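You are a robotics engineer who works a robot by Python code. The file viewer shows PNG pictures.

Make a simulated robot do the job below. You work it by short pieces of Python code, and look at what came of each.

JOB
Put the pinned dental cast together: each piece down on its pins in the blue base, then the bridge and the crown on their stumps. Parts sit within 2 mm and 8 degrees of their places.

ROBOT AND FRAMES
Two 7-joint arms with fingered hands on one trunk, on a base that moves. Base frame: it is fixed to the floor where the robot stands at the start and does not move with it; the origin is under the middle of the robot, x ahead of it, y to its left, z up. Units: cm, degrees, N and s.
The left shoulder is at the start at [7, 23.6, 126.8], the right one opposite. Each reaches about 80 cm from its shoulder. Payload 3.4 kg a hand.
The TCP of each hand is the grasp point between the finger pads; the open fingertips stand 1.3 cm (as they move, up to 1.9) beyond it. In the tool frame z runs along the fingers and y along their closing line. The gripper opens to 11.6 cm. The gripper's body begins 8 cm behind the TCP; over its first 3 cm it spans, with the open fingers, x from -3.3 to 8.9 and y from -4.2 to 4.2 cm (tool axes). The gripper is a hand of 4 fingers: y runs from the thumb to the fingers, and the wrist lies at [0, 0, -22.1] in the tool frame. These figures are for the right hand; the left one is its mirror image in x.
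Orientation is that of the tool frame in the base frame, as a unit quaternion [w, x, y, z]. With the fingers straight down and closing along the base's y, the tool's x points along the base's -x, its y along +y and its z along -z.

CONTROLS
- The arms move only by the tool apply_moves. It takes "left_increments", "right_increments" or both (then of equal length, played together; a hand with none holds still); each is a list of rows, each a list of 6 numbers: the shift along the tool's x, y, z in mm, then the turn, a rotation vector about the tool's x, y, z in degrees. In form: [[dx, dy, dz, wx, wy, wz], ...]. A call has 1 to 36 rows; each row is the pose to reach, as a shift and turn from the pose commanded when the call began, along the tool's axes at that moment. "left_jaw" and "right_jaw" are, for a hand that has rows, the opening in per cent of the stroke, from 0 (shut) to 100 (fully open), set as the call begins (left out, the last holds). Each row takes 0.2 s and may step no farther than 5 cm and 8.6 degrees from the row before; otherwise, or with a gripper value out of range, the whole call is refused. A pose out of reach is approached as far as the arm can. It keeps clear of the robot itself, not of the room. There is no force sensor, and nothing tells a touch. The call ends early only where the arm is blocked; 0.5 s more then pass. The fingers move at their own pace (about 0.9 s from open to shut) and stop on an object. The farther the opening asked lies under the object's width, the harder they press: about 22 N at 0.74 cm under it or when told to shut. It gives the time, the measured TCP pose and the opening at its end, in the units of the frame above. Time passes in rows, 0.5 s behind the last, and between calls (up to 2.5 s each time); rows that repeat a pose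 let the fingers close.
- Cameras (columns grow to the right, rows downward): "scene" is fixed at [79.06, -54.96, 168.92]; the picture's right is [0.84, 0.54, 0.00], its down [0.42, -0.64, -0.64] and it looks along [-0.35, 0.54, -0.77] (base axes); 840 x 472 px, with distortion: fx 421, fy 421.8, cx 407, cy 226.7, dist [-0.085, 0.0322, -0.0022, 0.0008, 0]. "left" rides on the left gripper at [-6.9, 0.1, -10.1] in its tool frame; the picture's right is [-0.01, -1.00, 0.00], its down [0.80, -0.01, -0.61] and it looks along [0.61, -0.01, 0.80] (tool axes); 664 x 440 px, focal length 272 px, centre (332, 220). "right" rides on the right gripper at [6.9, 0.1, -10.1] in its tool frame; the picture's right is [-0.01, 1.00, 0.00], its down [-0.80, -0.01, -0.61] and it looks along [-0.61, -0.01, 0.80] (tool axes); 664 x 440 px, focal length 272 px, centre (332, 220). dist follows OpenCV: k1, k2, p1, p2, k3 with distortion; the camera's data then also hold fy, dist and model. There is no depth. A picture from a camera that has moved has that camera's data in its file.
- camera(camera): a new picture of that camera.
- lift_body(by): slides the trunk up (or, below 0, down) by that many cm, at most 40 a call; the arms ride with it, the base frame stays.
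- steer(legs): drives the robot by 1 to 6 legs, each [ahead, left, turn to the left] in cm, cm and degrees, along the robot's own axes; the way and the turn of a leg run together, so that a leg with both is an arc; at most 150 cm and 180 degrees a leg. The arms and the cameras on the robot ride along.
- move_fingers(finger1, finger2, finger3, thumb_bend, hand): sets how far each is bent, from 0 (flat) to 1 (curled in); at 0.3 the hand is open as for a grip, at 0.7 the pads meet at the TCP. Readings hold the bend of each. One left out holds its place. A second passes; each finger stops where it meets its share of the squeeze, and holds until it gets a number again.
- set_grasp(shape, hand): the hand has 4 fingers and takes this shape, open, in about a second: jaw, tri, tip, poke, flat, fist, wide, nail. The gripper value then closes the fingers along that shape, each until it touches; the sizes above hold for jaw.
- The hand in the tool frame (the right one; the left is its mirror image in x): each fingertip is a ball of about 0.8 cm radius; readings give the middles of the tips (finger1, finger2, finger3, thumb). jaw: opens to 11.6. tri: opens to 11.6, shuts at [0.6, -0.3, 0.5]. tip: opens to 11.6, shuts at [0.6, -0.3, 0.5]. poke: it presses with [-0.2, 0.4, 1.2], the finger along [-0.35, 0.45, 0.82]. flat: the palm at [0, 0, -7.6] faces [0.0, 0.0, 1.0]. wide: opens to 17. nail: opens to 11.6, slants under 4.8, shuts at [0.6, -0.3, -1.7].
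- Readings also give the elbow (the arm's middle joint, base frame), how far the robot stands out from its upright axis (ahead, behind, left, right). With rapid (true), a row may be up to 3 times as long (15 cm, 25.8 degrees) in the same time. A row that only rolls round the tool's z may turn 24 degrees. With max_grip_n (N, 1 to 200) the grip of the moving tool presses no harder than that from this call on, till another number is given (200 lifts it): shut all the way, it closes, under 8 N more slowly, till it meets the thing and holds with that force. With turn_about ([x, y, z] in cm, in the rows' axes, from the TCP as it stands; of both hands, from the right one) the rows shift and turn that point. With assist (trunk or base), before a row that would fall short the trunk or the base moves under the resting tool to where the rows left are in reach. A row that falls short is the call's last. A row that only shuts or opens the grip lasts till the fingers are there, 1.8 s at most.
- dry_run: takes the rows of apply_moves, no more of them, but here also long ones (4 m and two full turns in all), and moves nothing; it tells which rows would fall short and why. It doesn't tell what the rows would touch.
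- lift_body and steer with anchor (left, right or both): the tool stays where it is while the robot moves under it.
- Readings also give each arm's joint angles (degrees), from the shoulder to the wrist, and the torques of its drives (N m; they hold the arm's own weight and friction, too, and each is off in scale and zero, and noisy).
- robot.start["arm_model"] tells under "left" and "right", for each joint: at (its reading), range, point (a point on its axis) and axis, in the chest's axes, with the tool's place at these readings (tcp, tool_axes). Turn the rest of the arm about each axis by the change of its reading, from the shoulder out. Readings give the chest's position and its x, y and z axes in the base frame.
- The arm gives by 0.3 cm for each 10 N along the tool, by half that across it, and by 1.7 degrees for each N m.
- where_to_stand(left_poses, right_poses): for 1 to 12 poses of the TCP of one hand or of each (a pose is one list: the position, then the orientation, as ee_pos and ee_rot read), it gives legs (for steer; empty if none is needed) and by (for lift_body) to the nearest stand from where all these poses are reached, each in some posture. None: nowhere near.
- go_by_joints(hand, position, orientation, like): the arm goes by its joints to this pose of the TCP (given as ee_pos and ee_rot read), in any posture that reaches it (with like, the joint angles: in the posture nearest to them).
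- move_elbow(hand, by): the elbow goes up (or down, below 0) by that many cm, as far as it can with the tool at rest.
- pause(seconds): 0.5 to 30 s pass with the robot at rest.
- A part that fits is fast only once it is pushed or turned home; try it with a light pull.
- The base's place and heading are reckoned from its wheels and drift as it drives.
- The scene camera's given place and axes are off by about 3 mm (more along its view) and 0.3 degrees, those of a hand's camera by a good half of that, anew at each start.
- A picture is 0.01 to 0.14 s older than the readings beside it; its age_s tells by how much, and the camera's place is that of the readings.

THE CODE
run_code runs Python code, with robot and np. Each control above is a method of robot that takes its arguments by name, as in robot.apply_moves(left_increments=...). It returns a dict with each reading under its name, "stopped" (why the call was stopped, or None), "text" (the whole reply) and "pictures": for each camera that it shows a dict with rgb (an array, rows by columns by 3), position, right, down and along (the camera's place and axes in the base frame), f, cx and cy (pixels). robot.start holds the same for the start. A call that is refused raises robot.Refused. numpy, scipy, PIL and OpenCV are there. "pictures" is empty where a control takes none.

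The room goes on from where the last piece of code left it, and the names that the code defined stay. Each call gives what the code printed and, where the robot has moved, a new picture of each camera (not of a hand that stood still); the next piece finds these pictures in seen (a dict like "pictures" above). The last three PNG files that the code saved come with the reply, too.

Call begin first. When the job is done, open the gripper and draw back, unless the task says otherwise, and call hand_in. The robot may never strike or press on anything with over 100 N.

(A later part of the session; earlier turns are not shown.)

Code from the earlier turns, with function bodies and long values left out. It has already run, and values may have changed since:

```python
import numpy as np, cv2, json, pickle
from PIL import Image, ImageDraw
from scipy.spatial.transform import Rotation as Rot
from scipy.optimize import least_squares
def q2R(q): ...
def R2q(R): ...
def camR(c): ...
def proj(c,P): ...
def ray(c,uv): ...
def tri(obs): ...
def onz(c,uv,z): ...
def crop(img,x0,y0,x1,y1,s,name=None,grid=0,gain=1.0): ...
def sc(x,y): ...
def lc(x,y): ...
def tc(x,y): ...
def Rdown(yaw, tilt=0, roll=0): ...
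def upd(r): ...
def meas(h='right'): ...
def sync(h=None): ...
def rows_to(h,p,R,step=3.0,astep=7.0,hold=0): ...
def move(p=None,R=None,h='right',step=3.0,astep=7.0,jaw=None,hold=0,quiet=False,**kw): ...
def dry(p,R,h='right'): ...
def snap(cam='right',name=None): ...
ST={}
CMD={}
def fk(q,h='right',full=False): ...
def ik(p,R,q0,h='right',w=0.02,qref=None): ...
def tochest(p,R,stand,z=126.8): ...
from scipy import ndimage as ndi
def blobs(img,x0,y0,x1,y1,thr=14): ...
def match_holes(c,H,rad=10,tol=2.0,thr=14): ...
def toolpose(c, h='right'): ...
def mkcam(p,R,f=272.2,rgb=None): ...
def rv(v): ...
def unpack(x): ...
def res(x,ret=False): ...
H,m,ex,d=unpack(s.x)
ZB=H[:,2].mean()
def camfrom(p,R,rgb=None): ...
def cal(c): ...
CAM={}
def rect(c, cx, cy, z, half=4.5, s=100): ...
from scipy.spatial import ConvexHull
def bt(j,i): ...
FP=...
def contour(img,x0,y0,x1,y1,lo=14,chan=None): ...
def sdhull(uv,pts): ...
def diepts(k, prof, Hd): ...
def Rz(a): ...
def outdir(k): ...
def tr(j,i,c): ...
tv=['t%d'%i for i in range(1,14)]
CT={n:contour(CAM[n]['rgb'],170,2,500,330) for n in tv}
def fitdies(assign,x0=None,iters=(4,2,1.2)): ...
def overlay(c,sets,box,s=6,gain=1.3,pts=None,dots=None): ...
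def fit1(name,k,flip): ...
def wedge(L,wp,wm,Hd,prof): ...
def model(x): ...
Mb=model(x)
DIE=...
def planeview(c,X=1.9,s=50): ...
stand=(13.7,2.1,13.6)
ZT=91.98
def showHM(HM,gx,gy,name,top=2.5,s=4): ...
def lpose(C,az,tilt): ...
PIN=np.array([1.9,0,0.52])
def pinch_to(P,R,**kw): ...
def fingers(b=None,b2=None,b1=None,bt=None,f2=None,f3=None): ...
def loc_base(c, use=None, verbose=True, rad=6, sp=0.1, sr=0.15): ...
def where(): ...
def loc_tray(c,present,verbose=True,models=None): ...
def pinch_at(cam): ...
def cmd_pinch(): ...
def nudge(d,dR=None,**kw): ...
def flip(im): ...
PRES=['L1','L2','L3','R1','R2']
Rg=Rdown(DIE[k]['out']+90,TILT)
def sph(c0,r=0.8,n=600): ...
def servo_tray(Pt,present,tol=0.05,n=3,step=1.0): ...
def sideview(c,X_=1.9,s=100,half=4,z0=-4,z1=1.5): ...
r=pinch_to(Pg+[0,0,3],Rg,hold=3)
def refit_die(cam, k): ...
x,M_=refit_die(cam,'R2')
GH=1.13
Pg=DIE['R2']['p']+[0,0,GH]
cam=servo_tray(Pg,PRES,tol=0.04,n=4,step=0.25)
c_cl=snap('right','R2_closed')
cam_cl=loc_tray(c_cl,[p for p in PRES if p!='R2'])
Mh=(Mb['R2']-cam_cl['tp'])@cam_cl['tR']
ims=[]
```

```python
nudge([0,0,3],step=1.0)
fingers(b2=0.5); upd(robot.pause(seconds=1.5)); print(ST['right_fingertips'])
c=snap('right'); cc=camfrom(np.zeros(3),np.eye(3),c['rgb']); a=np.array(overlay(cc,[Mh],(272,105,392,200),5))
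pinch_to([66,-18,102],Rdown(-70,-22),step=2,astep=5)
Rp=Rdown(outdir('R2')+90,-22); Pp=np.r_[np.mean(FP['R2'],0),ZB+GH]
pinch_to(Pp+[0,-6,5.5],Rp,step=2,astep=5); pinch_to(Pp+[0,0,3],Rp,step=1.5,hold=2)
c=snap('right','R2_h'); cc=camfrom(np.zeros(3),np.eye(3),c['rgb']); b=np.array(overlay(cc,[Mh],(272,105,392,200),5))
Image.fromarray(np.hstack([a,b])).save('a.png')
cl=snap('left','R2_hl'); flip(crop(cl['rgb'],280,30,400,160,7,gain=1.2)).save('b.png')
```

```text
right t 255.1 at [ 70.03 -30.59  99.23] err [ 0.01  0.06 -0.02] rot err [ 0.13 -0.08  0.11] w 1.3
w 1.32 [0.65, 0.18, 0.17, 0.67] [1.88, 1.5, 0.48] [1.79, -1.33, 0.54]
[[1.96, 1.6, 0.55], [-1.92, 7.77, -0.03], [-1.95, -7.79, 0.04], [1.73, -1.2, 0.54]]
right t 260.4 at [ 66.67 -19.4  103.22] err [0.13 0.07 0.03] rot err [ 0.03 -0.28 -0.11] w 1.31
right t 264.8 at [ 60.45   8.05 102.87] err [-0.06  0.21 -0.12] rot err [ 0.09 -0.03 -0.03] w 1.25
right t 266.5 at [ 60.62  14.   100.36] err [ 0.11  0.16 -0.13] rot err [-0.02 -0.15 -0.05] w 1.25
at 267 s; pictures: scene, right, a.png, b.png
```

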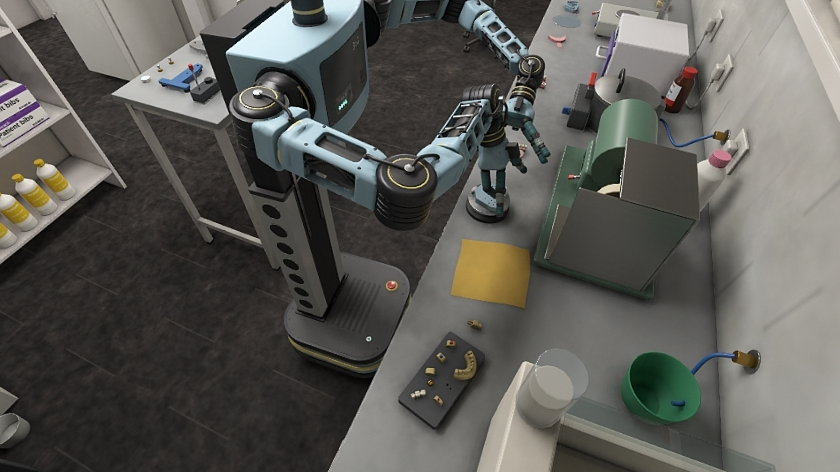

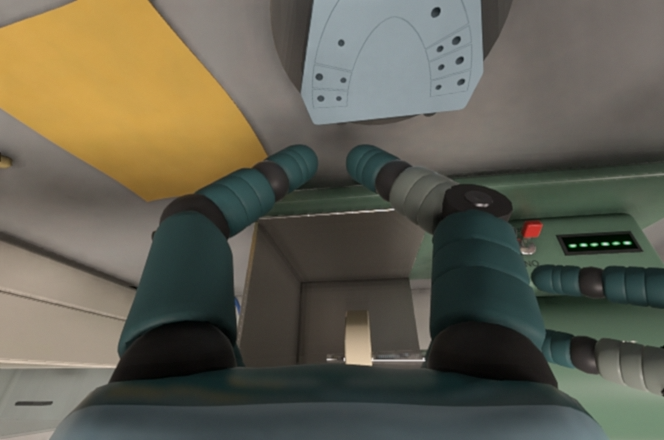

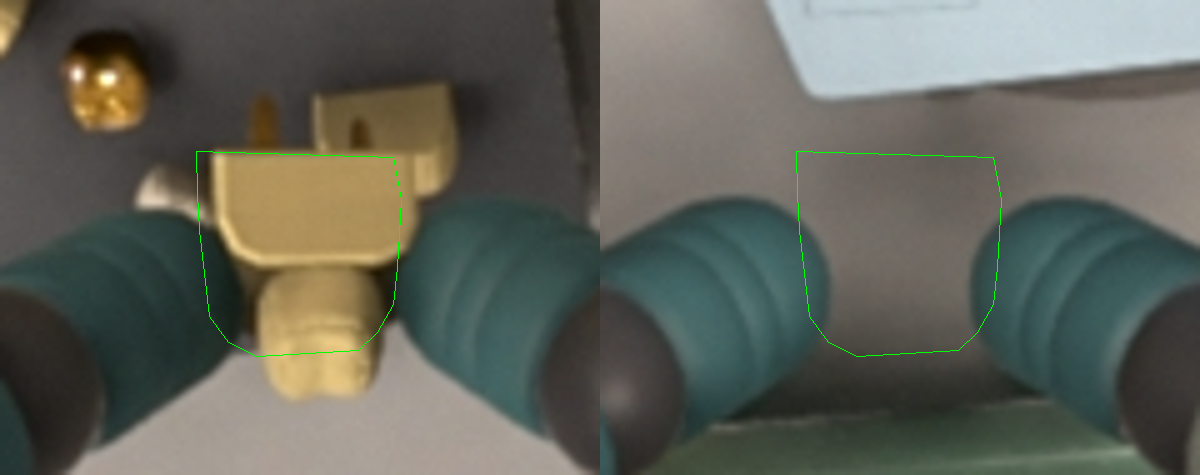

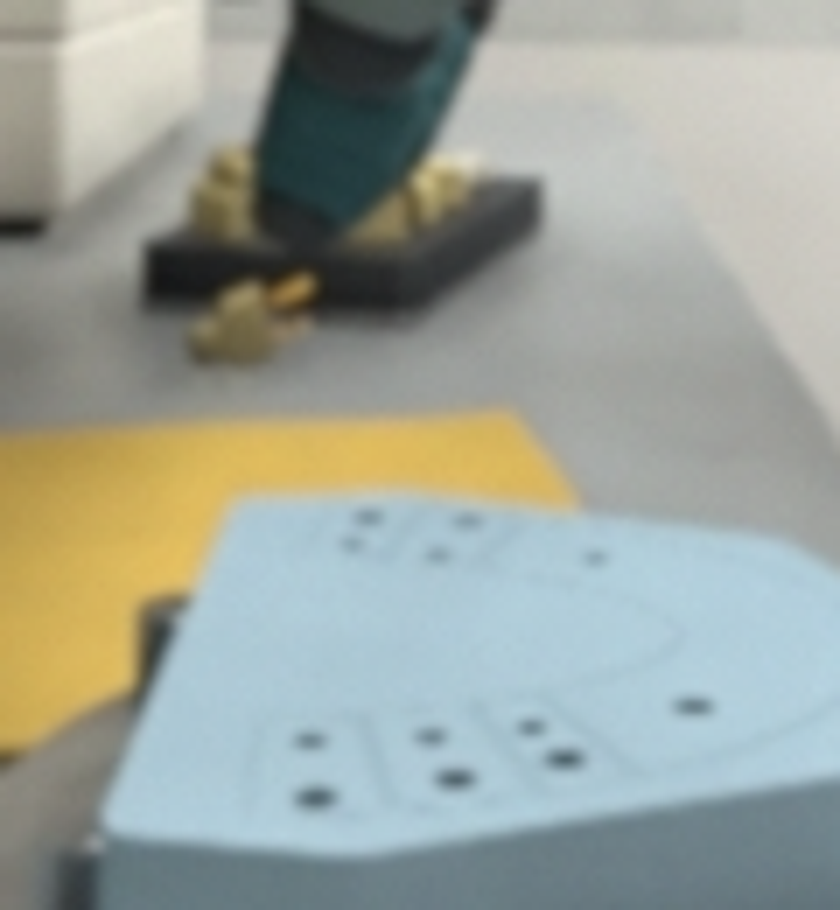

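```python
print(onz(seen['scene'],(475,324),91.3))
nudge([0,-3,5])
upd(robot.set_grasp(shape='jaw',hand='right')); move(jaw=100,hold=3,max_grip_n=200)
for i,(p,y,t) in enumerate([((66,-14,99),0,0),((66.5,-15,95.5),0,-22),((67,-14,96),-60,-22),((67.5,-15,96),-90,20),((67.5,-15,96.5),70,-10)]):
    r=move(p,Rdown(y,t),hold=2); c=snap('right','d%d'%i); CAM['d%d'%i]=cal(c)
ims=[]
for i in range(5):
    c=CAM['d%d'%i]; u=proj(c,[67.5,-15.3,90.6])[0]; print(u); ims.append(np.array(crop(c['rgb'],u[0]-50,max(0,u[1]-45),u[0]+50,max(0,u[1]-45)+90,5,grid=10,gain=1.2)))
ims=[cv2.resize(a,(500,450)) for a in ims]; ims.append(ims[0]*0)
Image.fromarray(np.vstack([np.hstack(ims[:3]),np.hstack(ims[3:])])).save('a.png')
```

```text
[ 69.245 -14.474  91.3  ]
right t 267.6 at [ 60.67  10.9  105.41] err [ 0.16  0.06 -0.08] rot err [ 0.06 -0.03  0.08] w 1.25
right t 269.3 at [ 60.66  10.88 105.44] err [ 0.15  0.04 -0.05] rot err [ 0.09 -0.03 -0.03] w 11.57
right t 272.5 at [ 65.9  -14.35  98.97] err [-0.1  -0.35 -0.03] rot err [-0.23  0.    0.  ] w 11.57
right t 273.8 at [ 66.49 -14.96  95.5 ] err [-0.01  0.04  0.  ] rot err [-0.07  0.32 -0.25] w 11.57
right t 276.3 at [ 67.13 -13.91  95.96] err [ 0.13  0.09 -0.04] rot err [-0.1  -0.04 -0.03] w 11.57
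right t 278.5 at [ 67.59 -14.94  95.97] err [ 0.09  0.06 -0.03] rot err [ 0.11 -0.09  0.07] w 11.57
right t 283.6 at [ 67.52 -14.8   96.34] err [ 0.02  0.2  -0.16] rot err [-0.18  0.08 -0.19] w 11.57
[318.636 158.877]
[325.886 143.979]
[326.586 143.153]
[331.182 191.189]
[328.425 131.497]
at 284 s; pictures: scene, right, a.png
```

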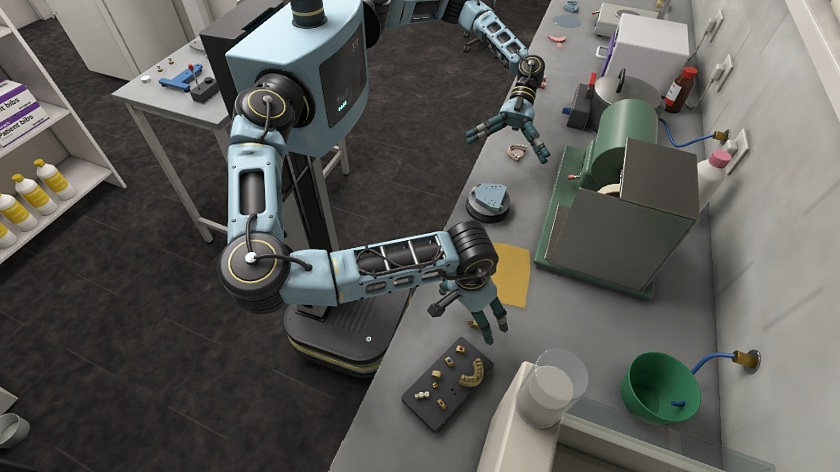

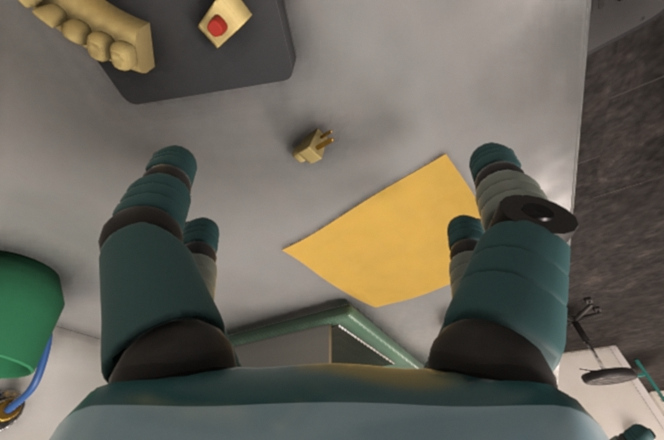

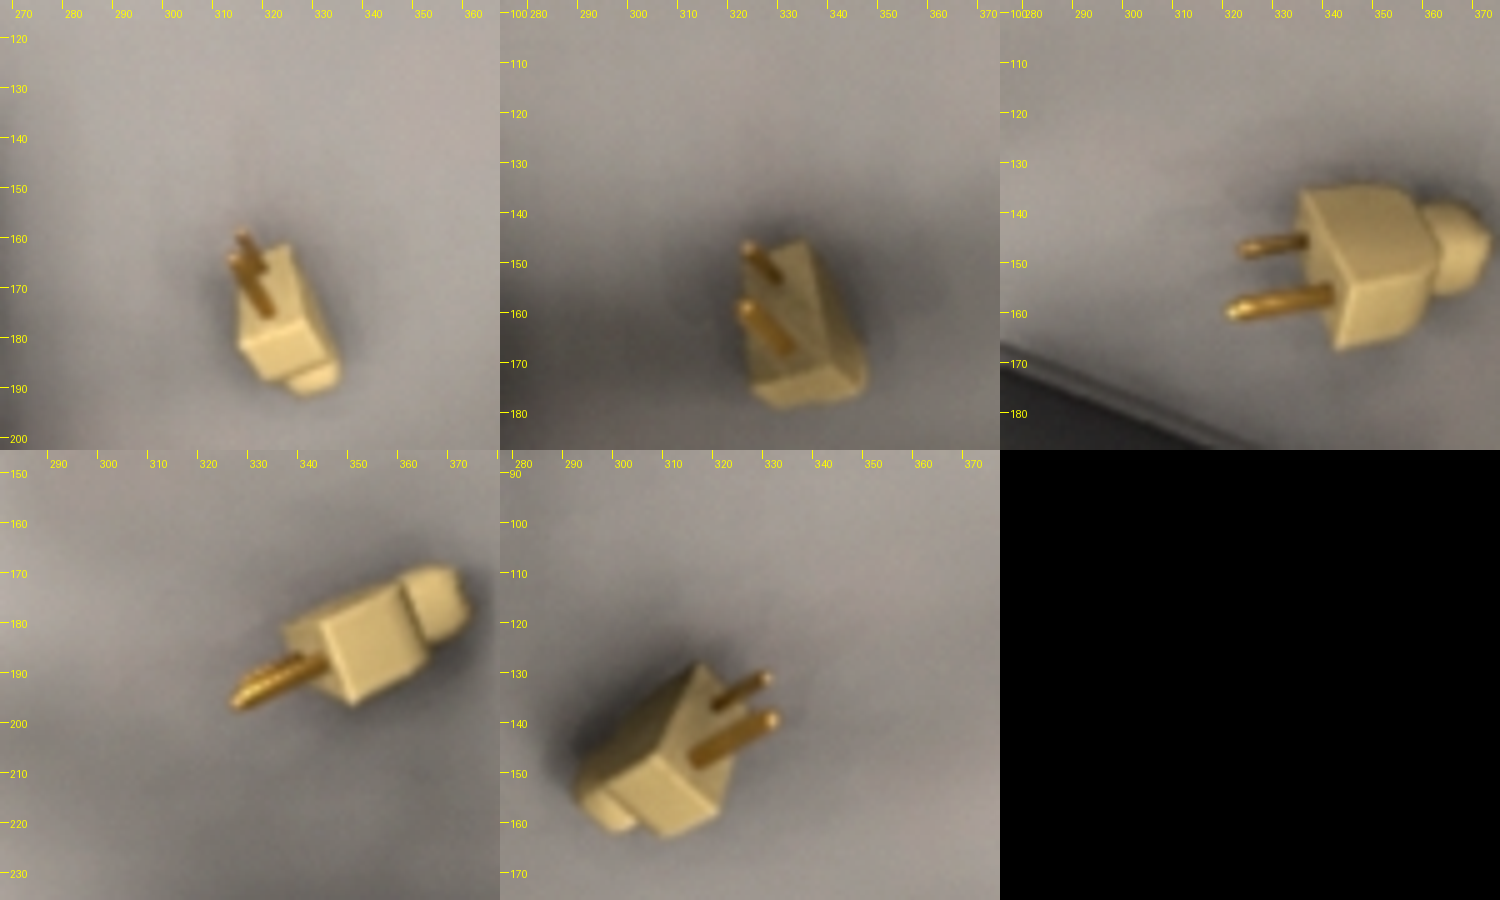

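```python
move([67.5,-15,103])
old_tv=tv; 
views=[((67,-26,99),70,-22),((68,-27,98.5),80,20),((68,-30,98.5),60,-10),((67,-27,98.5),0,10),((66,-27,98.5),0,-22),((68,-29,98.5),-50,-22),((68,-24,98.5),-90,-22),((68,-28,98.5),-90,0),((68,-27,99),-90,25)]
move([67,-26,103],Rdown(70,-22))
for i,(p,y,t) in enumerate(views):
    r=move(p,Rdown(y,t),hold=2,quiet=True); CAM['u%d'%i]=cal(snap('right','u%d'%i))
move([68,-27,103],Rdown(-90,0))
ims=[rect(CAM[n],69.5,-27,92.8,9.5,55)[230:830] for n in ['u1','u8']]
Image.fromarray(np.vstack(ims)).save('a.png')
```

```text
right t 284.8 at [ 67.72 -14.96 103.01] err [0.22 0.04 0.01] rot err [-0.18  0.08 -0.19] w 11.57
right t 286.4 at [ 67.06 -25.84 102.99] err [ 0.06  0.16 -0.01] rot err [ 0.1  -0.03  0.  ] w 11.57
right t 303.9 at [ 68.01 -27.07 102.99] err [ 0.01 -0.07 -0.01] rot err [ 0.08 -0.08  0.16] w 11.57
at 304 s; pictures: scene, right, a.png
```

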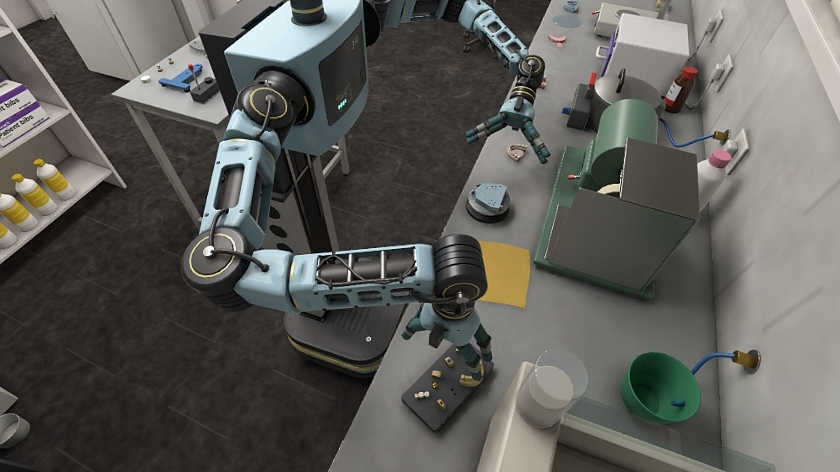

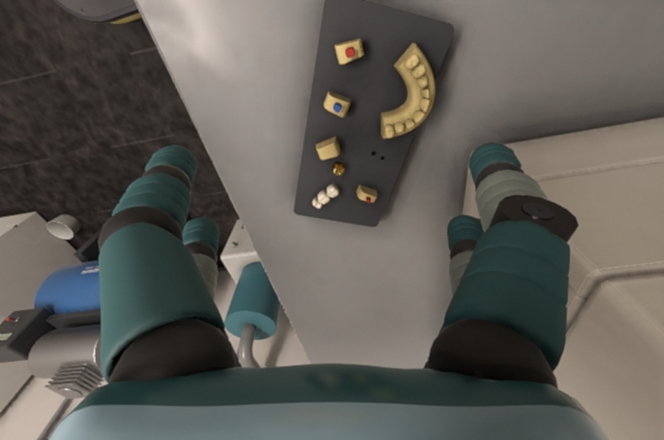

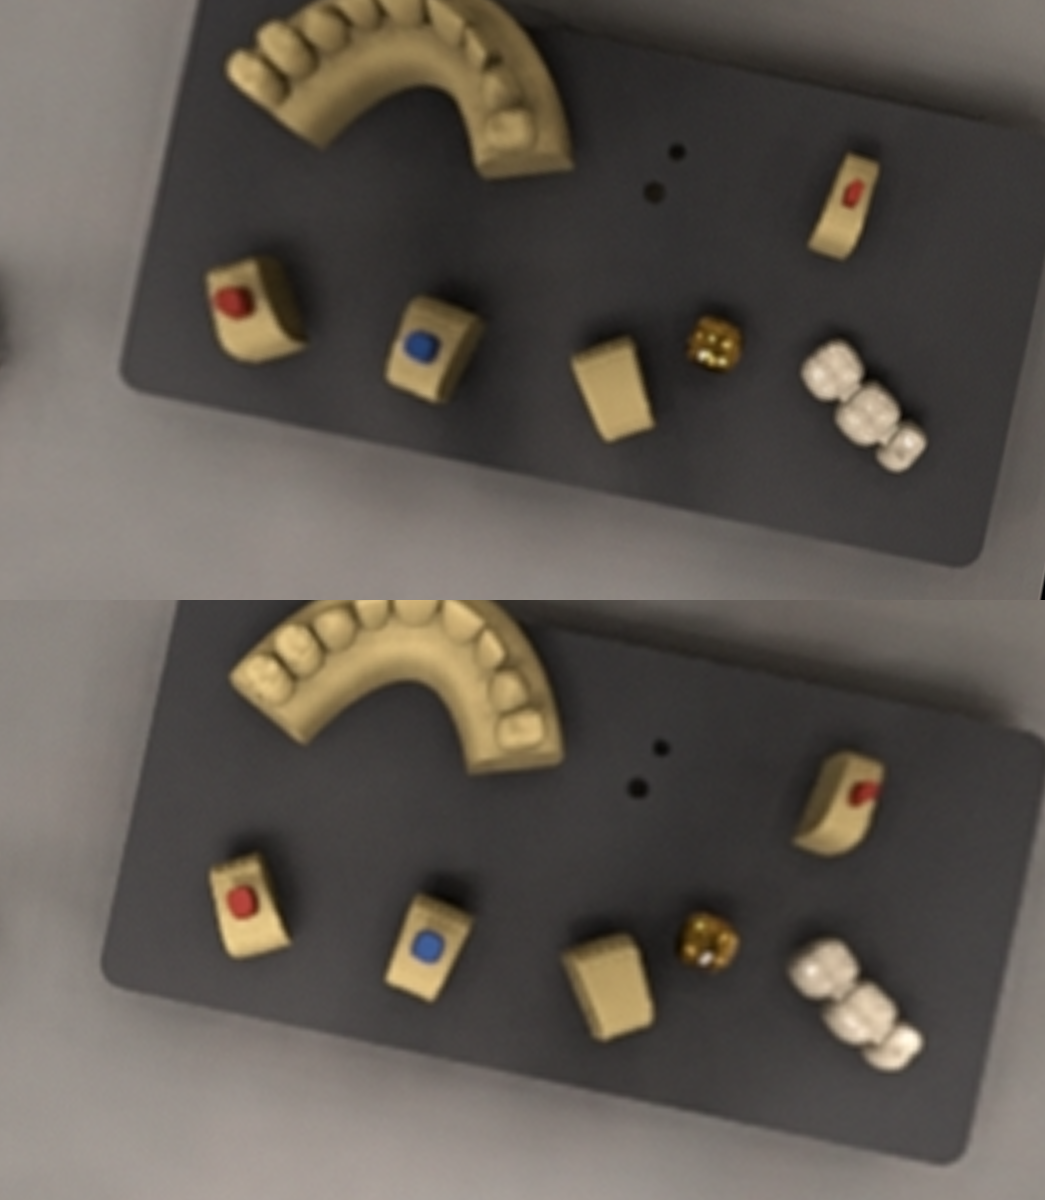

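```python
PRES=['L1','L2','L3','R1']
uv_=['u%d'%i for i in range(9)]
for n in uv_: CT[n]=contour(CAM[n]['rgb'],170,2,500,330)
def tr2(j,i,c):
    P=np.array([69.5+9.5-(i+230+.5)/55,-27+9.5-(j+.5)/55,92.8]); return P
I2={'L3':tr2(246,305,0),'R1':tr2(430,347,0),'L2':tr2(612,388,0),'L1':tr2(845,205,0)}
LOC={k:(Mb[k]-DIE[k]['p'])@Rz(DIE[k]['out']) for k in DIE}   # die frame: x outward, z up, origin bottom middle
x=np.r_[np.concatenate([[*I2[k][:2],DIE[k]['out']-8] for k in PRES]),np.zeros(27)]
def model(x): return {k:LOC[k]@Rz(x[3*i+2]).T+[x[3*i],x[3*i+1],ZT] for i,k in enumerate(PRES)}
for tol in (5,2.5,1.2):
    M=model(x); sel={}
    for j,n in enumerate(uv_):
        for k in PRES:
            sd,nn=sdhull(proj(CAM[n],M[k]-x[12+3*j:15+3*j]),CT[n]); ok=(np.abs(sd)<tol)&((nn*CT[n][:,2:]).sum(1)>0.85)
            if ok.sum()>5: sel[j,k]=CT[n][ok]
    def f(x):
        M=model(x); return np.concatenate([sdhull(proj(CAM[uv_[j]],M[k]-x[12+3*j:15+3*j]),pts)[0]/0.3 for (j,k),pts in sel.items()]+[x[12:]/0.02])
    s=least_squares(f,x,loss='soft_l1',max_nfev=15,x_scale=np.r_[[.1,.1,3]*4,np.ones(27)*.1]); x=s.x
print(s.cost/len(s.fun),x[12:].reshape(-1,3).mean(0))
OLD={k:dict(DIE[k]) for k in DIE}
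for i,k in enumerate(PRES):
    DIE[k]=dict(p=np.array([x[3*i],x[3*i+1],ZT]),out=x[3*i+2]); Mb[k]=model(x)[k]; print(k,DIE[k],DIE[k]['p']-OLD[k]['p'],DIE[k]['out']-OLD[k]['out'])
for j,n in enumerate(uv_):
    CAM[n]['position']=CAM[n]['position']+x[12+3*j:15+3*j]; CAM[n]['tp']=CAM[n]['tp']+x[12+3*j:15+3*j]
D=lambda i:CAM['d%d'%i]
lt=tri([(D(0),(314.3,163.3)),(D(1),(323.5,158)),(D(2),(321,160)),(D(3),(327,196.5)),(D(4),(332.7,139.2))])
lb=tri([(D(0),(321,175)),(D(1),(332,167.5)),(D(2),(341.5,156.5)),(D(3),(345,188.3)),(D(4),(316.5,147.7))])
st_=tri([(D(0),(315.3,158.5)),(D(1),(324,146)),(D(2),(323.3,147.7)),(D(4),(331.2,130.8))])
sb=tri([(D(0),(320,166.5)),(D(1),(330,153.5)),(D(2),(336.5,145.7)),(D(4),(320.3,137))])
print(lt,lb,st_,sb,sep='\n'); print(np.linalg.norm(lt[0]-lb[0]),np.linalg.norm(st_[0]-sb[0]),np.linalg.norm(sb[0]-lb[0]))
```

```text
0.31404684751695977 [ 0.011  0.001 -0.016]
L1 {'p': array([ 71.152, -32.841,  91.98 ]), 'out': np.float64(160.83006202436925)} [ 0.777 -0.312 -0.003] -6.995574373212349
L2 {'p': array([ 67.715, -28.613,  91.98 ]), 'out': np.float64(18.416529624713206)} [ 1.283  0.144 -0.003] -7.264273037648017
L3 {'p': array([ 69.24 , -21.982,  91.98 ]), 'out': np.float64(195.7751363830208)} [ 2.201 -0.058 -0.003] -6.7763832834978075
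R1 {'p': array([ 68.443, -25.247,  91.98 ]), 'out': np.float64(-22.656870999720745)} [ 1.716  0.083 -0.003] -7.090720638544704
(array([ 67.225, -15.445,  91.906]), [1.27, 0.82, 0.44, 1.51, 1.0])
(array([ 68.35 , -15.023,  91.52 ]), [1.42, 1.66, 0.22, 1.28, 0.96])
(array([ 67.314, -15.449,  90.932]), [0.96, 0.95, 0.71, 0.83])
(array([ 68.087, -15.151,  90.688]), [0.94, 1.62, 0.46, 0.69])
1.2620704550323325 0.8630598730508622 0.8818467184743085
at 304 s; pictures: none, as the robot has not moved
```

```python
from scipy.interpolate import splprep,splev
A_=np.mean([rect(CAM[n],57,16.2,ZB,5,100).astype(float) for n in ['b0','b1','b5','b8','b10','b11']],0).mean(2); hp=ndi.gaussian_filter(A_,1.5)-ndi.gaussian_filter(A_,8)
def trace(pts,n=40):
    pts=np.array(pts,float)
    for it in range(2):
        tck,u=splprep(pts.T,s=len(pts)*1.0); uu=np.linspace(0.02,0.98,n) if it==0 else np.linspace(0,1,n); P=np.array(splev(uu,tck)).T; T=np.array(splev(uu,tck,der=1)).T; T/=np.linalg.norm(T,axis=1)[:,None]; N=T[:,::-1]*[1,-1]
        if it==1: return P
        t=np.linspace(-9,9,37); o=[]
        for p,nn in zip(P,N):
            pr=ndi.map_coordinates(hp,[p[1]+t*nn[1],p[0]+t*nn[0]],order=1); o.append(p+t[pr.argmin()]*nn)
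        pts=np.vstack([pts[:1],o,pts[-1:]])
OUT=np.array([bt(*p) for p in trace([(223,658),(260,705),(310,758),(370,803),(430,828),(500,838),(560,830),(620,806),(680,765),(735,700),(780,615),(805,540),(815,483)],60)])
INN=np.array([bt(*p) for p in trace([(350,558),(385,600),(430,640),(470,661),(510,668),(550,652),(590,610),(620,555),(640,505),(654,455)],200)])
SEG=[]
for i,o in enumerate(OUT):
    j=0 if i==0 else (199 if i==59 else np.linalg.norm(INN-o,axis=1).argmin()); SEG.append((INN[j],o))
SEG=np.array(SEG)[[0,5,10,15,20,24,27,30,33,36,40,45,50,55,59]]; print(np.linalg.norm(SEG[:,0]-SEG[:,1],axis=1))
AC=np.r_[(H[0,:2]+H[1,:2])/2,0]
PRF=[(0,0),(0.455,0),(0.845,0.03),(1.13,0.135),(1.3,0.37)]
def section(i,o):
    u=(o-i)/np.linalg.norm(o-i); return np.array([np.r_[q,z] for z,a in PRF for q in(i+u*a,o-u*a)])
ARCH=[np.vstack([section(*SEG[i]),section(*SEG[i+1])])-AC for i in range(len(SEG)-1)]   # axes of the base frame, origin between the pins
def sdunion(cam,parts,pts):
    r=[sdhull(proj(cam,P),pts) for P in parts]; D=np.array([a for a,b in r]); j=D.argmin(0); return D.min(0),np.array([b for a,b in r])[j,np.arange(len(pts))]
x=np.array([73.2,-24.8,160.])
for tol in (8,4,2,1):
    sel={}
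    for n in uv_:
        sd,nn=sdunion(CAM[n],[P@Rz(x[2]).T+[x[0],x[1],ZT] for P in ARCH],CT[n]); ok=(np.abs(sd)<tol)&((nn*CT[n][:,2:]).sum(1)>0.9)
        if ok.sum()>5: sel[n]=CT[n][ok]
    s=least_squares(lambda x:np.concatenate([sdunion(CAM[n],[P@Rz(x[2]).T+[x[0],x[1],ZT] for P in ARCH],p)[0]/.3 for n,p in sel.items()]),x,loss='soft_l1',x_scale=[.1,.1,2],max_nfev=15); x=s.x; print(x,len(s.fun),s.cost/len(s.fun))
AX=x.copy(); AW=[P@Rz(x[2]).T+[x[0],x[1],ZT] for P in ARCH]
overlay(CAM['u7'],AW+[Mb[k] for k in PRES],(270,30,470,260),4).save('a.png')
```

```text
[1.666 1.706 1.708 1.701 1.692 1.699 1.709 1.715 1.71  1.702 1.699 1.708 1.711 1.702 1.689]
[ 73.28  -24.86  149.533] 1597 3.1211466643454435
[ 73.269 -24.834 150.563] 1730 1.5203420305201378
[ 73.266 -24.835 150.562] 1647 1.0956566328921624
[ 73.266 -24.831 150.837] 1464 0.8226093191566278
at 304 s; pictures: a.png
```

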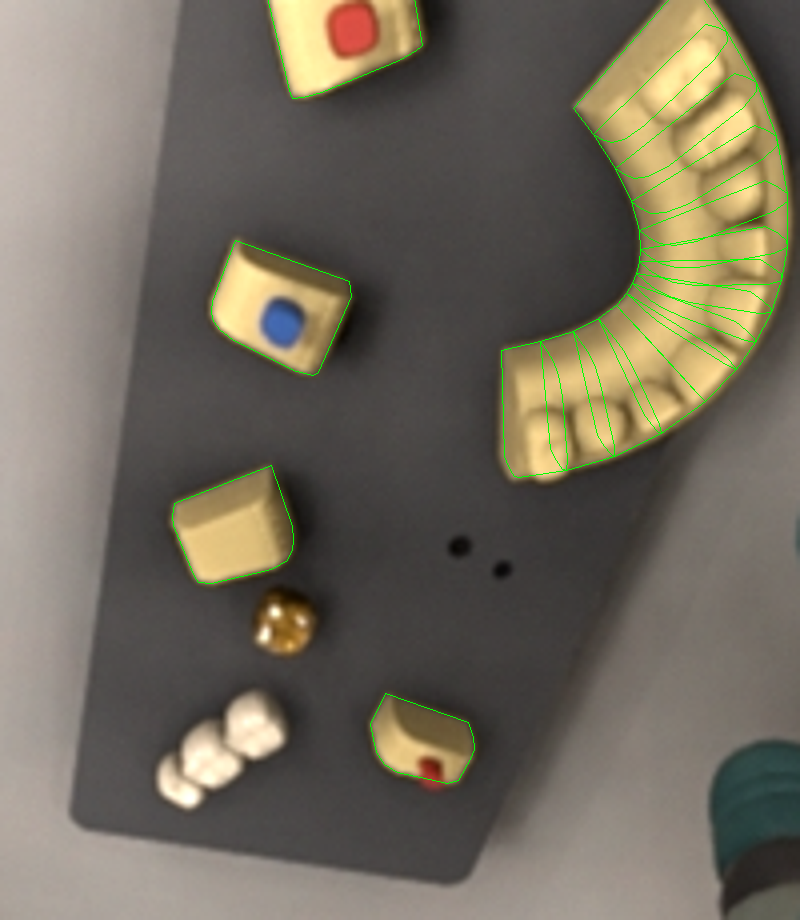

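```python
def tr3(j,i,n):
    P=np.array([69.5+9.5-(i+230+.5)/55,-27+9.5-(j+.5)/55,92.8]); return (CAM[n],proj(CAM[n],P)[0])
CRW=tri([tr3(715,345,'u1'),tr3(708,341,'u8')]); B3=tri([tr3(833,372,'u1'),tr3(825,368,'u8')]); B2=tri([tr3(868,413,'u1'),tr3(860,413,'u8')]); B1=tri([tr3(903,448,'u1'),tr3(895,447,'u8')])
print(CRW,B3,B2,B1)
h8=r'''
from scipy.spatial import cKDTree
def fill(P,n=600):
    P=np.array(P); hull=ConvexHull(P); T=P[hull.simplices]; ar=np.linalg.norm(np.cross(T[:,1]-T[:,0],T[:,2]-T[:,0]),axis=1)
    rs=np.random.RandomState(0); t=T[rs.choice(len(T),n,p=ar/ar.sum())]; w=rs.dirichlet([1,1,1],n)
    return np.vstack([P,(t*w[:,:,None]).sum(1)])
def cyl(c,r,z0,z1): return np.array([[c[0]+r*np.cos(a),c[1]+r*np.sin(a),z] for a in np.linspace(0,6.283,16,endpoint=False) for z in(z0,z1)])
def finger_sph(x,sg,ty):
    # spheres of one finger; ty: distance of its tip from the middle plane
    tz=np.interp(ty,[0,6.6,8.35,9.1],[.5,.5,-.5,-1.06])
    dip=(np.interp(ty,[0.5,1.95,6.6,9.1],[1.7,2.9,6.5,8.0]),np.interp(ty,[0.5,1.95,6.6,9.1],[-1.1,-1.2,-1.5,-2.7]))
    pip=(np.interp(ty,[0.5,1.95,6.6,9.1],[3.5,4.4,6.0,6.3]),np.interp(ty,[0.5,1.95,6.6,9.1],[-3.5,-3.8,-4.5,-5.3]))
    S=[]
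    for a,b,r0,r1 in [((ty,tz),dip,.8,.8),(dip,pip,.85,1.0),(pip,(2.5,-9),1.1,1.1)]:
        for t in np.linspace(0,1,7): S.append([x,sg*(a[0]+(b[0]-a[0])*t),a[1]+(b[1]-a[1])*t,r0+(r1-r0)*t])
    d=np.array([ty-dip[0],tz-dip[1]]); d/=np.linalg.norm(d); nn=np.array([d[1],-d[0]]); tip=np.array([ty,tz])+d*.84+nn*.53
    for dx in(-.45,0,.45): S.append([x+dx,sg*tip[0],tip[1],.03])
    return S
def hand_sph(t1=2.1,t2=8.3,t3=None,tt=None):
    S=finger_sph(1.9,1,t1)+finger_sph(1.9,-1,tt or t1)+finger_sph(-1.9,1,t2)+finger_sph(-1.9,-1,t3 or t2)
    S+=[[x,y,z,2.2] for x in(-1.2,1.2) for y in(-2,0,2) for z in(-9.8,-12,-15)]+[[x,y,-10.5,2.0] for x in(4.5,7) for y in(-1,1)]+[[0,0,-18,4],[0,0,-22,5]]
    return np.array(S)
def clear(p,R,skip=(),**kw):
    S=hand_sph(**kw); C=S[:,:3]@R.T+p; out={}
    for k,P in OBS.items():
        if k in skip: continue
        out[k]=round(float((cKDTree(P).query(C)[0]-S[:,3]).min()),2)
    out['table']=round(float((C[:,2]-S[:,3]).min()-90.05),2)
    return {k:v for k,v in out.items() if v<2.5}
'''
open('h8.py','w').write(h8); exec(h8)
OBS={}
def set_die_obs(k,p,out):
    M=LOC[k]@Rz(out).T+p; ex_={'L2':None,'R2':(.55,2.15)}.get(k,(.3,1.8))
    OBS[k]=fill(M) if ex_ is None else np.vstack([fill(M),fill(cyl(p,ex_[0],p[2]+1.2,p[2]+ex_[1]),200)])
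for k in PRES: set_die_obs(k,DIE[k]['p'],DIE[k]['out'])
def arch_obs(parts): return np.vstack([fill(P,200) for P in parts]+[fill(cyl(P.mean(0),.45,P[:,2].min()+1.2,P[:,2].min()+2.25),150) for P in parts])
OBS['arch']=arch_obs(AW)
OBS['crown']=fill(cyl(CRW[0],.55,ZT,ZT+.85)); OBS['bridge']=np.vstack([fill(cyl(b[0],.55,ZT,ZT+.85),300) for b in(B1,B2,B3)])
tc_=[onz(CAM['u8'],proj(CAM['u8'],[69.5+9.5-(i+230+.5)/55,-27+9.5-(j+.5)/55,92.8])[0],ZT) for j,i in[(98,385),(965,568),(1050,135)]]; tc_.append(tc_[0]+tc_[2]-tc_[1]); print(np.array(tc_))
OBS['tray']=fill(np.vstack([tc_,np.array(tc_)-[0,0,1.9]]),60000)
OBS['box']=fill([[80.5,-28,90],[80.5,-28,118],[87,-65,90],[87,-65,118],[110,-24,90],[110,-24,118]],20000)
OBS['lathe']=fill([[73.5,4,90],[66,48,90],[73.5,4,93],[66,48,93],[82,3,120],[76,40,120],[100,10,90],[100,10,120]],20000)
OBS['stand']=fill(cyl([56.8,16.1],5.4,90,93.6),20000)
OBS['base']=fill([np.r_[bt(*q),z] for q in[(55,275),(820,140),(888,325),(808,755),(548,908),(283,850),(55,465)] for z in(93.5,ZB)],30000)
for k in PRES:
    sg=1 if k[0]=='L' else -1; yt=(DIE[k]['out']-90*sg+180)%360-180
    for tilt in(0,-22,-35):
        R=Rdown(yt,tilt); P=DIE[k]['p']+[0,0,1.13]; print(k,round(yt),tilt,clear(P-R@PIN,R,t1=2.05),' jaw mode:',clear(P-R@PIN,R,t1=2.05,t2=1.2,skip=('tray',k)))
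```

```text
(array([ 68.594, -30.526,  92.311]), [0.43, 0.38]) (array([ 68.091, -32.742,  92.236]), [0.43, 0.35]) (array([ 67.286, -33.386,  92.275]), [0.18, 0.14]) (array([ 66.64 , -34.046,  92.262]), [0.02, 0.02])
[[ 67.794 -19.042  91.98 ]
 [ 64.317 -35.514  91.98 ]
 [ 72.544 -37.128  91.98 ]
 [ 76.02  -20.656  91.98 ]]
L1 71 0 {'L1': 0.47, 'L2': 2.35, 'crown': 0.44, 'bridge': -0.02, 'tray': 0.13, 'box': 0.15, 'table': 2.06}  jaw mode: {'L2': 1.51, 'R1': 2.41, 'arch': 0.64, 'crown': 0.44, 'bridge': -0.02, 'table': 2.06}
L1 71 -22 {'L1': 0.47, 'crown': 0.45, 'bridge': -0.03, 'tray': 0.04, 'box': 0.28, 'table': 1.96}  jaw mode: {'L2': 2.14, 'arch': 1.18, 'crown': 0.45, 'bridge': -0.03, 'table': 1.96}
L1 71 -35 {'L1': 0.47, 'L2': 2.49, 'crown': 0.45, 'bridge': -0.08, 'tray': 0.05, 'box': 0.51, 'table': 1.98}  jaw mode: {'L2': 2.49, 'arch': 1.61, 'crown': 0.45, 'bridge': -0.08, 'table': 1.98}
L2 -72 0 {'L2': 0.47, 'R1': 1.22, 'arch': 0.71, 'crown': 1.44, 'tray': 0.13, 'table': 2.06}  jaw mode: {'L1': -0.15, 'R1': 1.22, 'arch': 0.71, 'crown': 0.65, 'bridge': -0.44, 'table': 2.06}
L2 -72 -22 {'L2': 0.46, 'R1': 1.17, 'arch': 0.66, 'crown': 1.45, 'tray': 0.05, 'table': 1.96}  jaw mode: {'L1': 0.72, 'R1': 1.17, 'arch': 0.66, 'crown': 1.27, 'bridge': 0.61, 'table': 1.96}
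L2 -72 -35 {'L2': 0.46, 'R1': 1.01, 'arch': 0.71, 'crown': 1.45, 'tray': 0.05, 'table': 1.98}  jaw mode: {'L1': 1.36, 'R1': 1.01, 'arch': 0.71, 'crown': 1.45, 'bridge': 1.4, 'table': 1.98}
L3 106 0 {'L3': 0.46, 'R1': 1.28, 'arch': 0.45, 'tray': 0.13, 'table': 2.06}  jaw mode: {'R1': 1.28, 'arch': 0.45, 'table': 2.06}
L3 106 -22 {'L3': 0.46, 'R1': 1.22, 'arch': -0.11, 'tray': 0.03, 'table': 1.96}  jaw mode: {'R1': 1.22, 'arch': -0.11, 'table': 1.96}
L3 106 -35 {'L3': 0.46, 'R1': 1.06, 'arch': -0.43, 'tray': 0.06, 'table': 1.98}  jaw mode: {'R1': 1.06, 'arch': -0.43, 'table': 1.98}
R1 67 0 {'L2': 1.91, 'L3': 1.9, 'R1': 0.46, 'arch': 0.05, 'tray': 0.13, 'table': 2.06}  jaw mode: {'L2': 1.91, 'L3': -0.48, 'arch': -0.04, 'table': 2.06}
R1 67 -22 {'L2': 1.9, 'L3': 1.9, 'R1': 0.46, 'arch': 0.12, 'tray': 0.05, 'table': 1.96}  jaw mode: {'L2': 1.9, 'L3': 0.07, 'arch': 0.12, 'table': 1.96}
R1 67 -35 {'L2': 1.87, 'L3': 1.91, 'R1': 0.46, 'arch': 0.23, 'tray': 0.07, 'table': 1.98}  jaw mode: {'L2': 1.87, 'L3': 0.55, 'arch': 0.23, 'table': 1.98}
at 304 s; pictures: none, as the robot has not moved
```

```python
k='L2'; Rg=Rdown(DIE[k]['out']-90,-22); Pg=DIE[k]['p']+[0,0,1.12]
pinch_to(Pg+[0,0,8],Rg); move(jaw=23,hold=5,max_grip_n=200)
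pinch_to(Pg+[0,0,3],Rg,hold=2)
cam=servo_tray(Pg+[0,0,0.5],PRES,tol=0.08,n=2)
cam=servo_tray(Pg,PRES,tol=0.04,n=4,step=0.25)
print(ST['right_fingertips'],ST['right_grip_width'])
def look(Mh,box=(282,112,382,192),s=5):
    c=snap('right'); cc=camfrom(np.zeros(3),np.eye(3),c['rgb']); print('t',ST['time'],'w',ST['right_grip_width'],c['right_tips'][0],c['right_tips'][3],c['right_tips'][1,1],c['right_tips'][2,1])
    return np.array(overlay(cc,[Mh],box,s))
def sheet(ims,name='a.png',n=3):
    ims=list(ims)
    while len(ims)%n: ims.append(ims[0]*0)
    Image.fromarray(np.vstack([np.hstack(ims[i:i+n]) for i in range(0,len(ims),n)])).save(name)
Mh=(Mb[k]-cam['tp'])@cam['tR']; ims=[look(Mh)]
move(jaw=5,hold=8,max_grip_n=8); ims.append(look(Mh))
nudge([0,0,0.4],step=0.2,hold=1); ims.append(look(Mh))
for i in range(3):
    upd(robot.pause(seconds=7)); ims.append(look(Mh))
sheet(ims)
```

```text
right t 305.4 at [ 68.31 -30.14 102.32] err [ 0.1  -0.04  0.03] rot err [ 0.28  0.04 -0.09] w 11.57
right t 308.1 at [ 68.29 -30.13 102.34] err [ 0.08 -0.03  0.05] rot err [ 0.28  0.04 -0.09] w 2.65
right t 309.2 at [ 68.32 -30.37  97.29] err [ 0.11 -0.27 -0.  ] rot err [ 0.18  0.11 -0.11] w 2.67
 err [-0.088  0.208 -2.527]
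 err [ 0.056 -0.123  0.038]
 final err [ 0.019 -0.054  0.021]
 err [ 0.019 -0.054 -0.48 ]
 err [ 0.005 -0.011 -0.026]
[[1.93, 2.11, 0.52], [-1.91, 2.11, 0.46], [-1.91, -2.07, 0.52], [1.84, -2.08, 0.54]] 2.67
t 311.9 w 2.67 [1.93 2.11 0.52] [ 1.84 -2.08  0.54] 2.11 -2.07
right t 314.9 at [ 68.12 -30.07  94.32] err [-0.08 -0.   -0.01] rot err [ 0.28  0.04 -0.09] w 0.95
t 314.9 w 0.95 [1.92 1.31 0.47] [ 1.93 -1.25  0.46] 0.77 -0.47
right t 315.7 at [ 68.14 -30.    94.54] err [-0.06  0.07 -0.19] rot err [ 0.28  0.04 -0.09] w 0.95
t 315.7 w 0.95 [1.92 1.31 0.47] [ 1.93 -1.25  0.46] 0.77 -0.47
t 322.7 w 0.95 [1.92 1.31 0.47] [ 1.93 -1.25  0.46] 0.77 -0.47
t 329.7 w 0.95 [1.92 1.31 0.47] [ 1.93 -1.25  0.46] 0.77 -0.47
t 336.7 w 0.95 [1.92 1.31 0.47] [ 1.93 -1.25  0.46] 0.77 -0.47
at 337 s; pictures: scene, right, a.png
```

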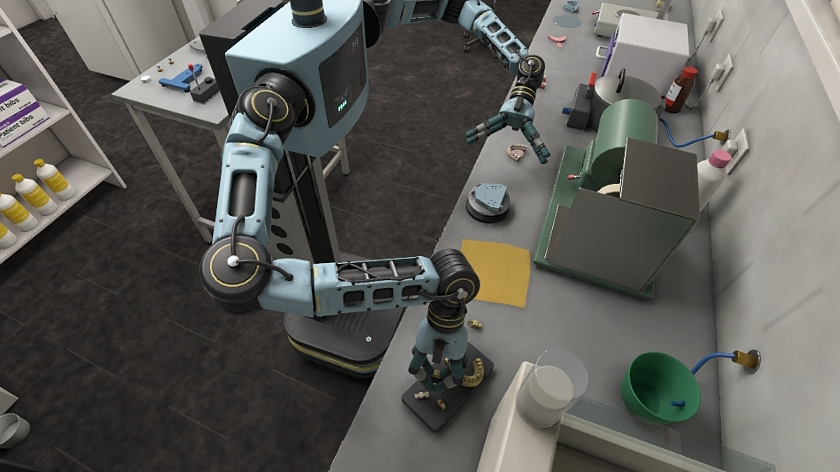

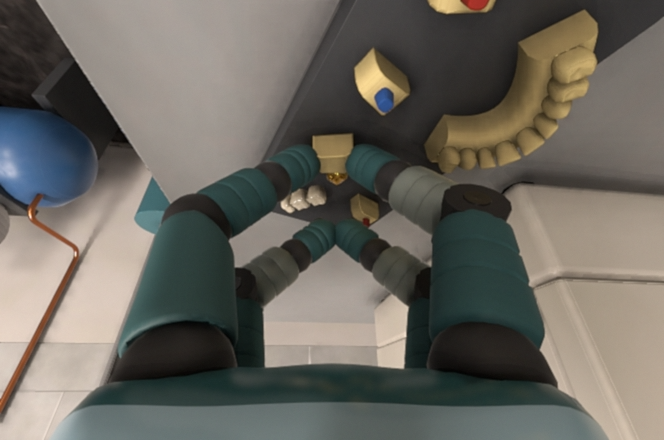

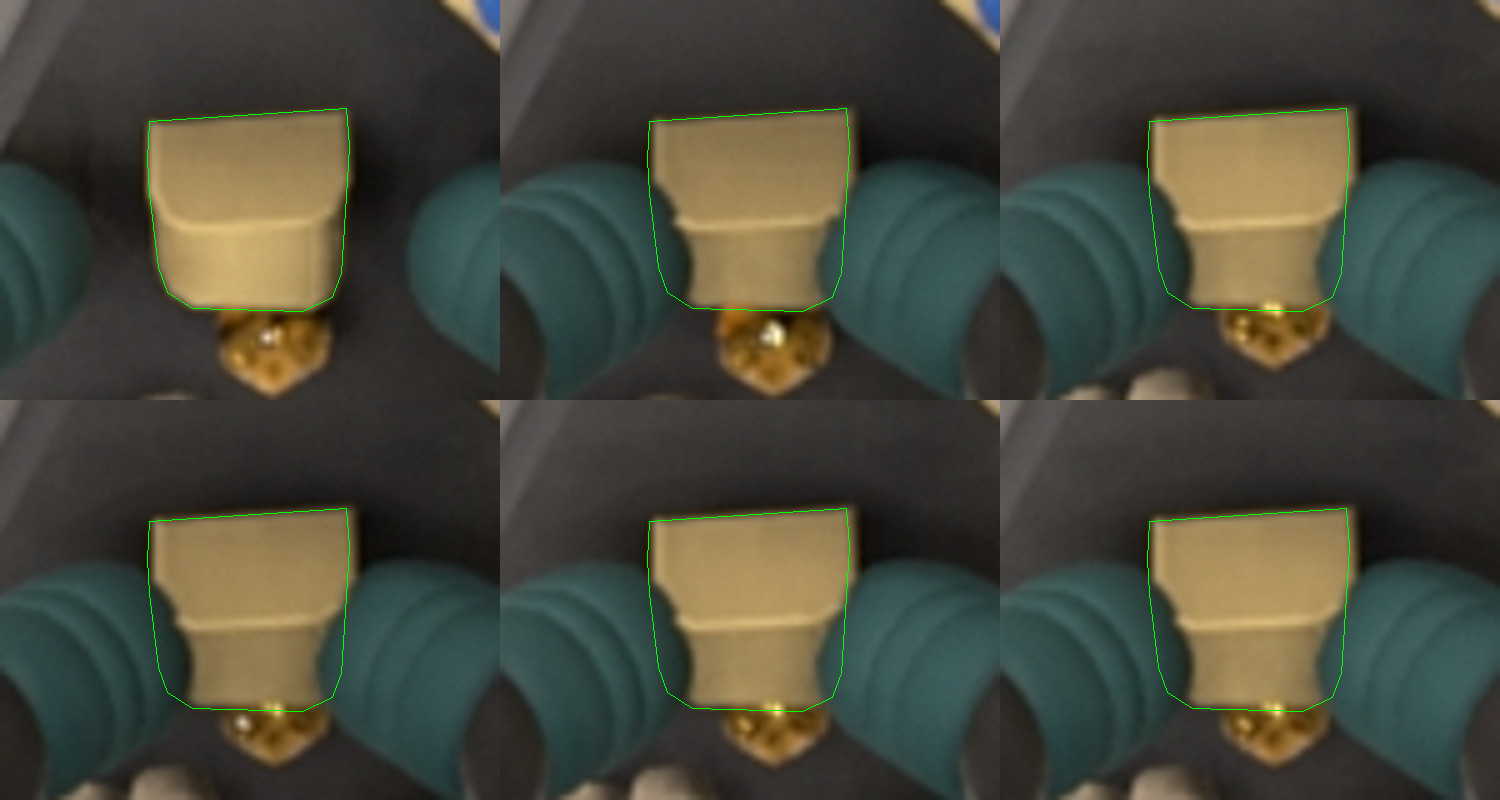

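```python
nudge([0,0,-0.38],step=0.2,hold=1)
move(jaw=21,hold=6)
ims=[look(Mh)]
nudge([0,0,3.5],step=1.0,hold=1)
cam=loc_tray(snap('right'),[p for p in PRES if p!='L2']); x,M_=refit_die(cam,'L2'); print(x)
Mb['L2']=M_; DIE['L2']['p']=DIE['L2']['p']+[x[0],x[1],0]; DIE['L2']['out']+=x[2]
overlay(cam,[Mb[k_] for k_ in PRES],(242,20,452,200),4).save('a.png')
k='L3'
for tilt in(-5,-10,-15):
    R=Rdown(DIE[k]['out']-90,tilt); P=DIE[k]['p']+[0,0,1.1]; print(tilt,clear(P-R@PIN,R,t1=2.0,t2=2.0)); print(ik(*tochest(P-R@PIN,R,stand,127.3),np.array([65,65,-75,90,85,-75,-150])))
```

```text
right t 337.5 at [ 68.29 -30.03  94.38] err [0.09 0.04 0.03] rot err [ 0.18  0.11 -0.11] w 0.95
right t 339.6 at [ 68.29 -30.01  94.36] err [0.09 0.06 0.01] rot err [ 0.28  0.04 -0.09] w 2.57
t 339.6 w 2.57 [1.9  1.96 0.52] [ 1.96 -2.16  0.39] 1.94 -1.91
right t 341.1 at [ 68.37 -30.09  97.66] err [ 0.17 -0.02 -0.19] rot err [ 0.28  0.04 -0.09] w 2.57
tray loc {'L1': 40, 'R1': 125} rms 0.25 corr [-0.01  0.03  0.08 -0.03  0.02 -0.08]
[ 0.025  0.043 -0.475]
-5 {'L3': 0.4, 'R1': 1.28, 'arch': 0.32, 'tray': 0.08, 'table': 1.99}
(array([  68.217,   63.848,  -81.967,   89.255,   85.351,  -76.5  , -157.521]), np.float64(0.0021651455625047), np.float64(14.479070167490903))
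-10 {'L3': 0.4, 'R1': 1.27, 'arch': 0.19, 'tray': 0.05, 'table': 1.97}
(array([  63.836,   64.623,  -76.243,   87.015,   89.233,  -76.339, -162.195]), np.float64(0.002532431507204842), np.float64(9.804715787655113))
-15 {'L3': 0.4, 'R1': 1.26, 'arch': 0.06, 'tray': 0.02, 'table': 1.95}
(array([  58.355,   64.73 ,  -69.094,   84.348,   92.633,  -77.083, -166.865]), np.float64(0.0029239196327151373), np.float64(5.134698214702439))
at 341 s; pictures: scene, right, a.png
```

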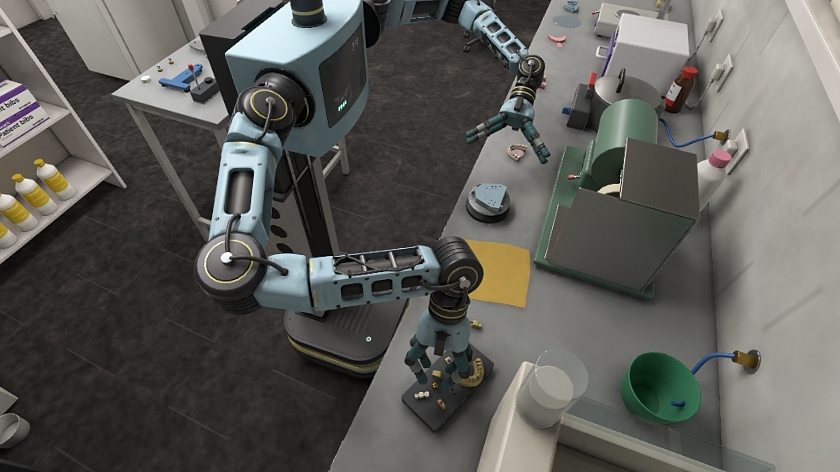

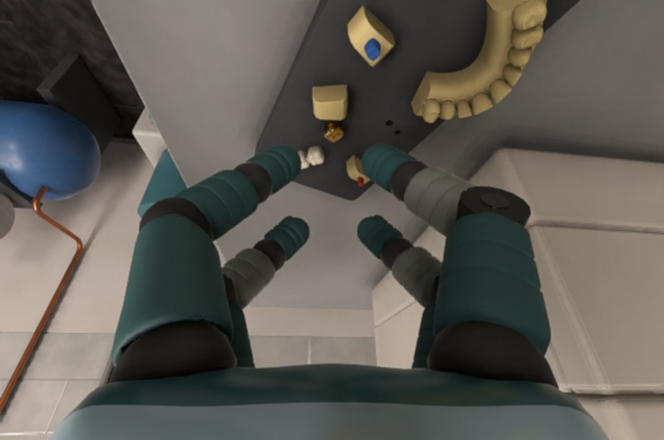

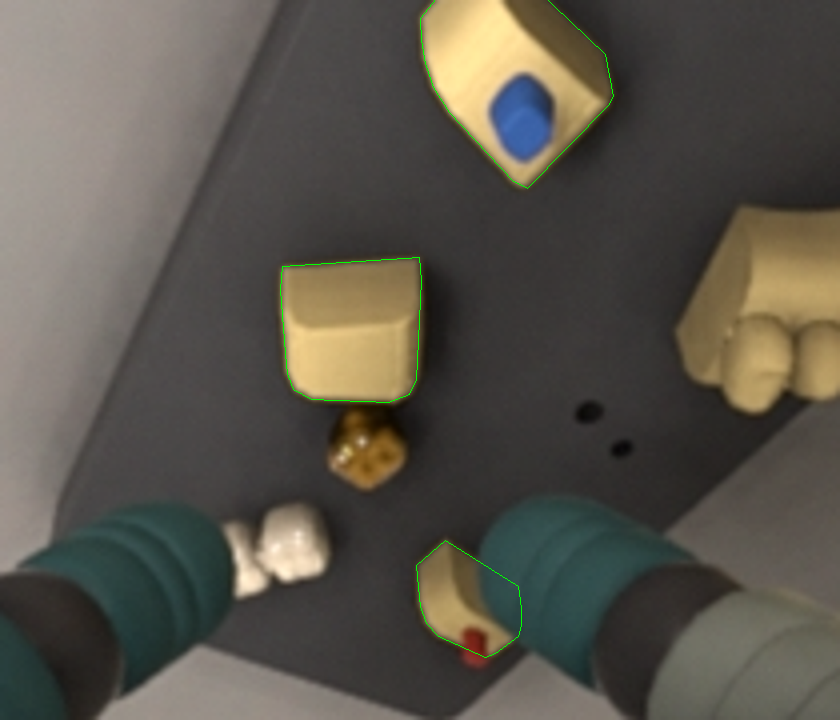

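```python
set_die_obs('L2',DIE['L2']['p'],DIE['L2']['out'])
nudge([0,0,3.5])
k='L3'; TL=-12; Rg=Rdown(DIE[k]['out']-90,TL); Pg=DIE[k]['p']+[0,0,1.09]
pinch_to([68,-24,100],Rdown(15,TL))
print(dry(Pg+[0,0,6]-Rg@PIN,Rg))
r=pinch_to(Pg+[0,0,6],Rg); print(r['right_joint angles'])
print(dry(Pg-Rg@PIN,Rg))
r=pinch_to(Pg+[0,0,3],Rg,hold=2); print(r['right_joint angles'])
cam=loc_tray(snap('right'),PRES); print(Pg-pinch_at(cam),Rot.from_matrix(cam['tR']@Rg.T).as_rotvec(degrees=True))
overlay(cam,[Mb[k_] for k_ in PRES],(212,0,452,200),4).save('a.png')
```

```text
right t 342.3 at [ 68.23 -30.07 101.39] err [ 0.03 -0.    0.04] rot err [ 0.28  0.04 -0.09] w 2.57
right t 345.6 at [ 69.67 -23.45 100.93] err [-0.02  0.1   0.03] rot err [ 0.05  0.08 -0.2 ] w 2.57
every row is in reach
right fingertips at the last pose, as now bent (base frame): [[67.3, -22.5, 99.1], [66.3, -18.9, 100.0], [70.2, -17.8, 100.0], [71.3, -21.4, 99.2]]
right t 348.7 at [ 68.81 -20.39  99.95] err [ 0.05 -0.09 -0.02] rot err [0.09 0.31 0.03] w 2.57
[62.6, 67.4, -63.4, 91.9, 91.3, -87.3, -160.3]
every row is in reach
right fingertips at the last pose, as now bent (base frame): [[67.3, -22.5, 93.1], [66.3, -18.9, 94.0], [70.2, -17.8, 94.0], [71.3, -21.4, 93.2]]
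right t 349.6 at [ 68.72 -20.27  97.02] err [-0.04  0.03  0.05] rot err [-0.03 -0.03 -0.  ] w 2.57
[59.5, 67.0, -64.5, 91.2, 89.7, -83.3, -161.3]
tray loc {'L3': 109, 'R1': 102} rms 0.50 corr [ 0.06 -0.01  0.08 -0.55  0.07  0.12]
[-0.021 -0.002 -3.208] [-0.62   0.018  0.115]
at 350 s; pictures: scene, right, a.png
```

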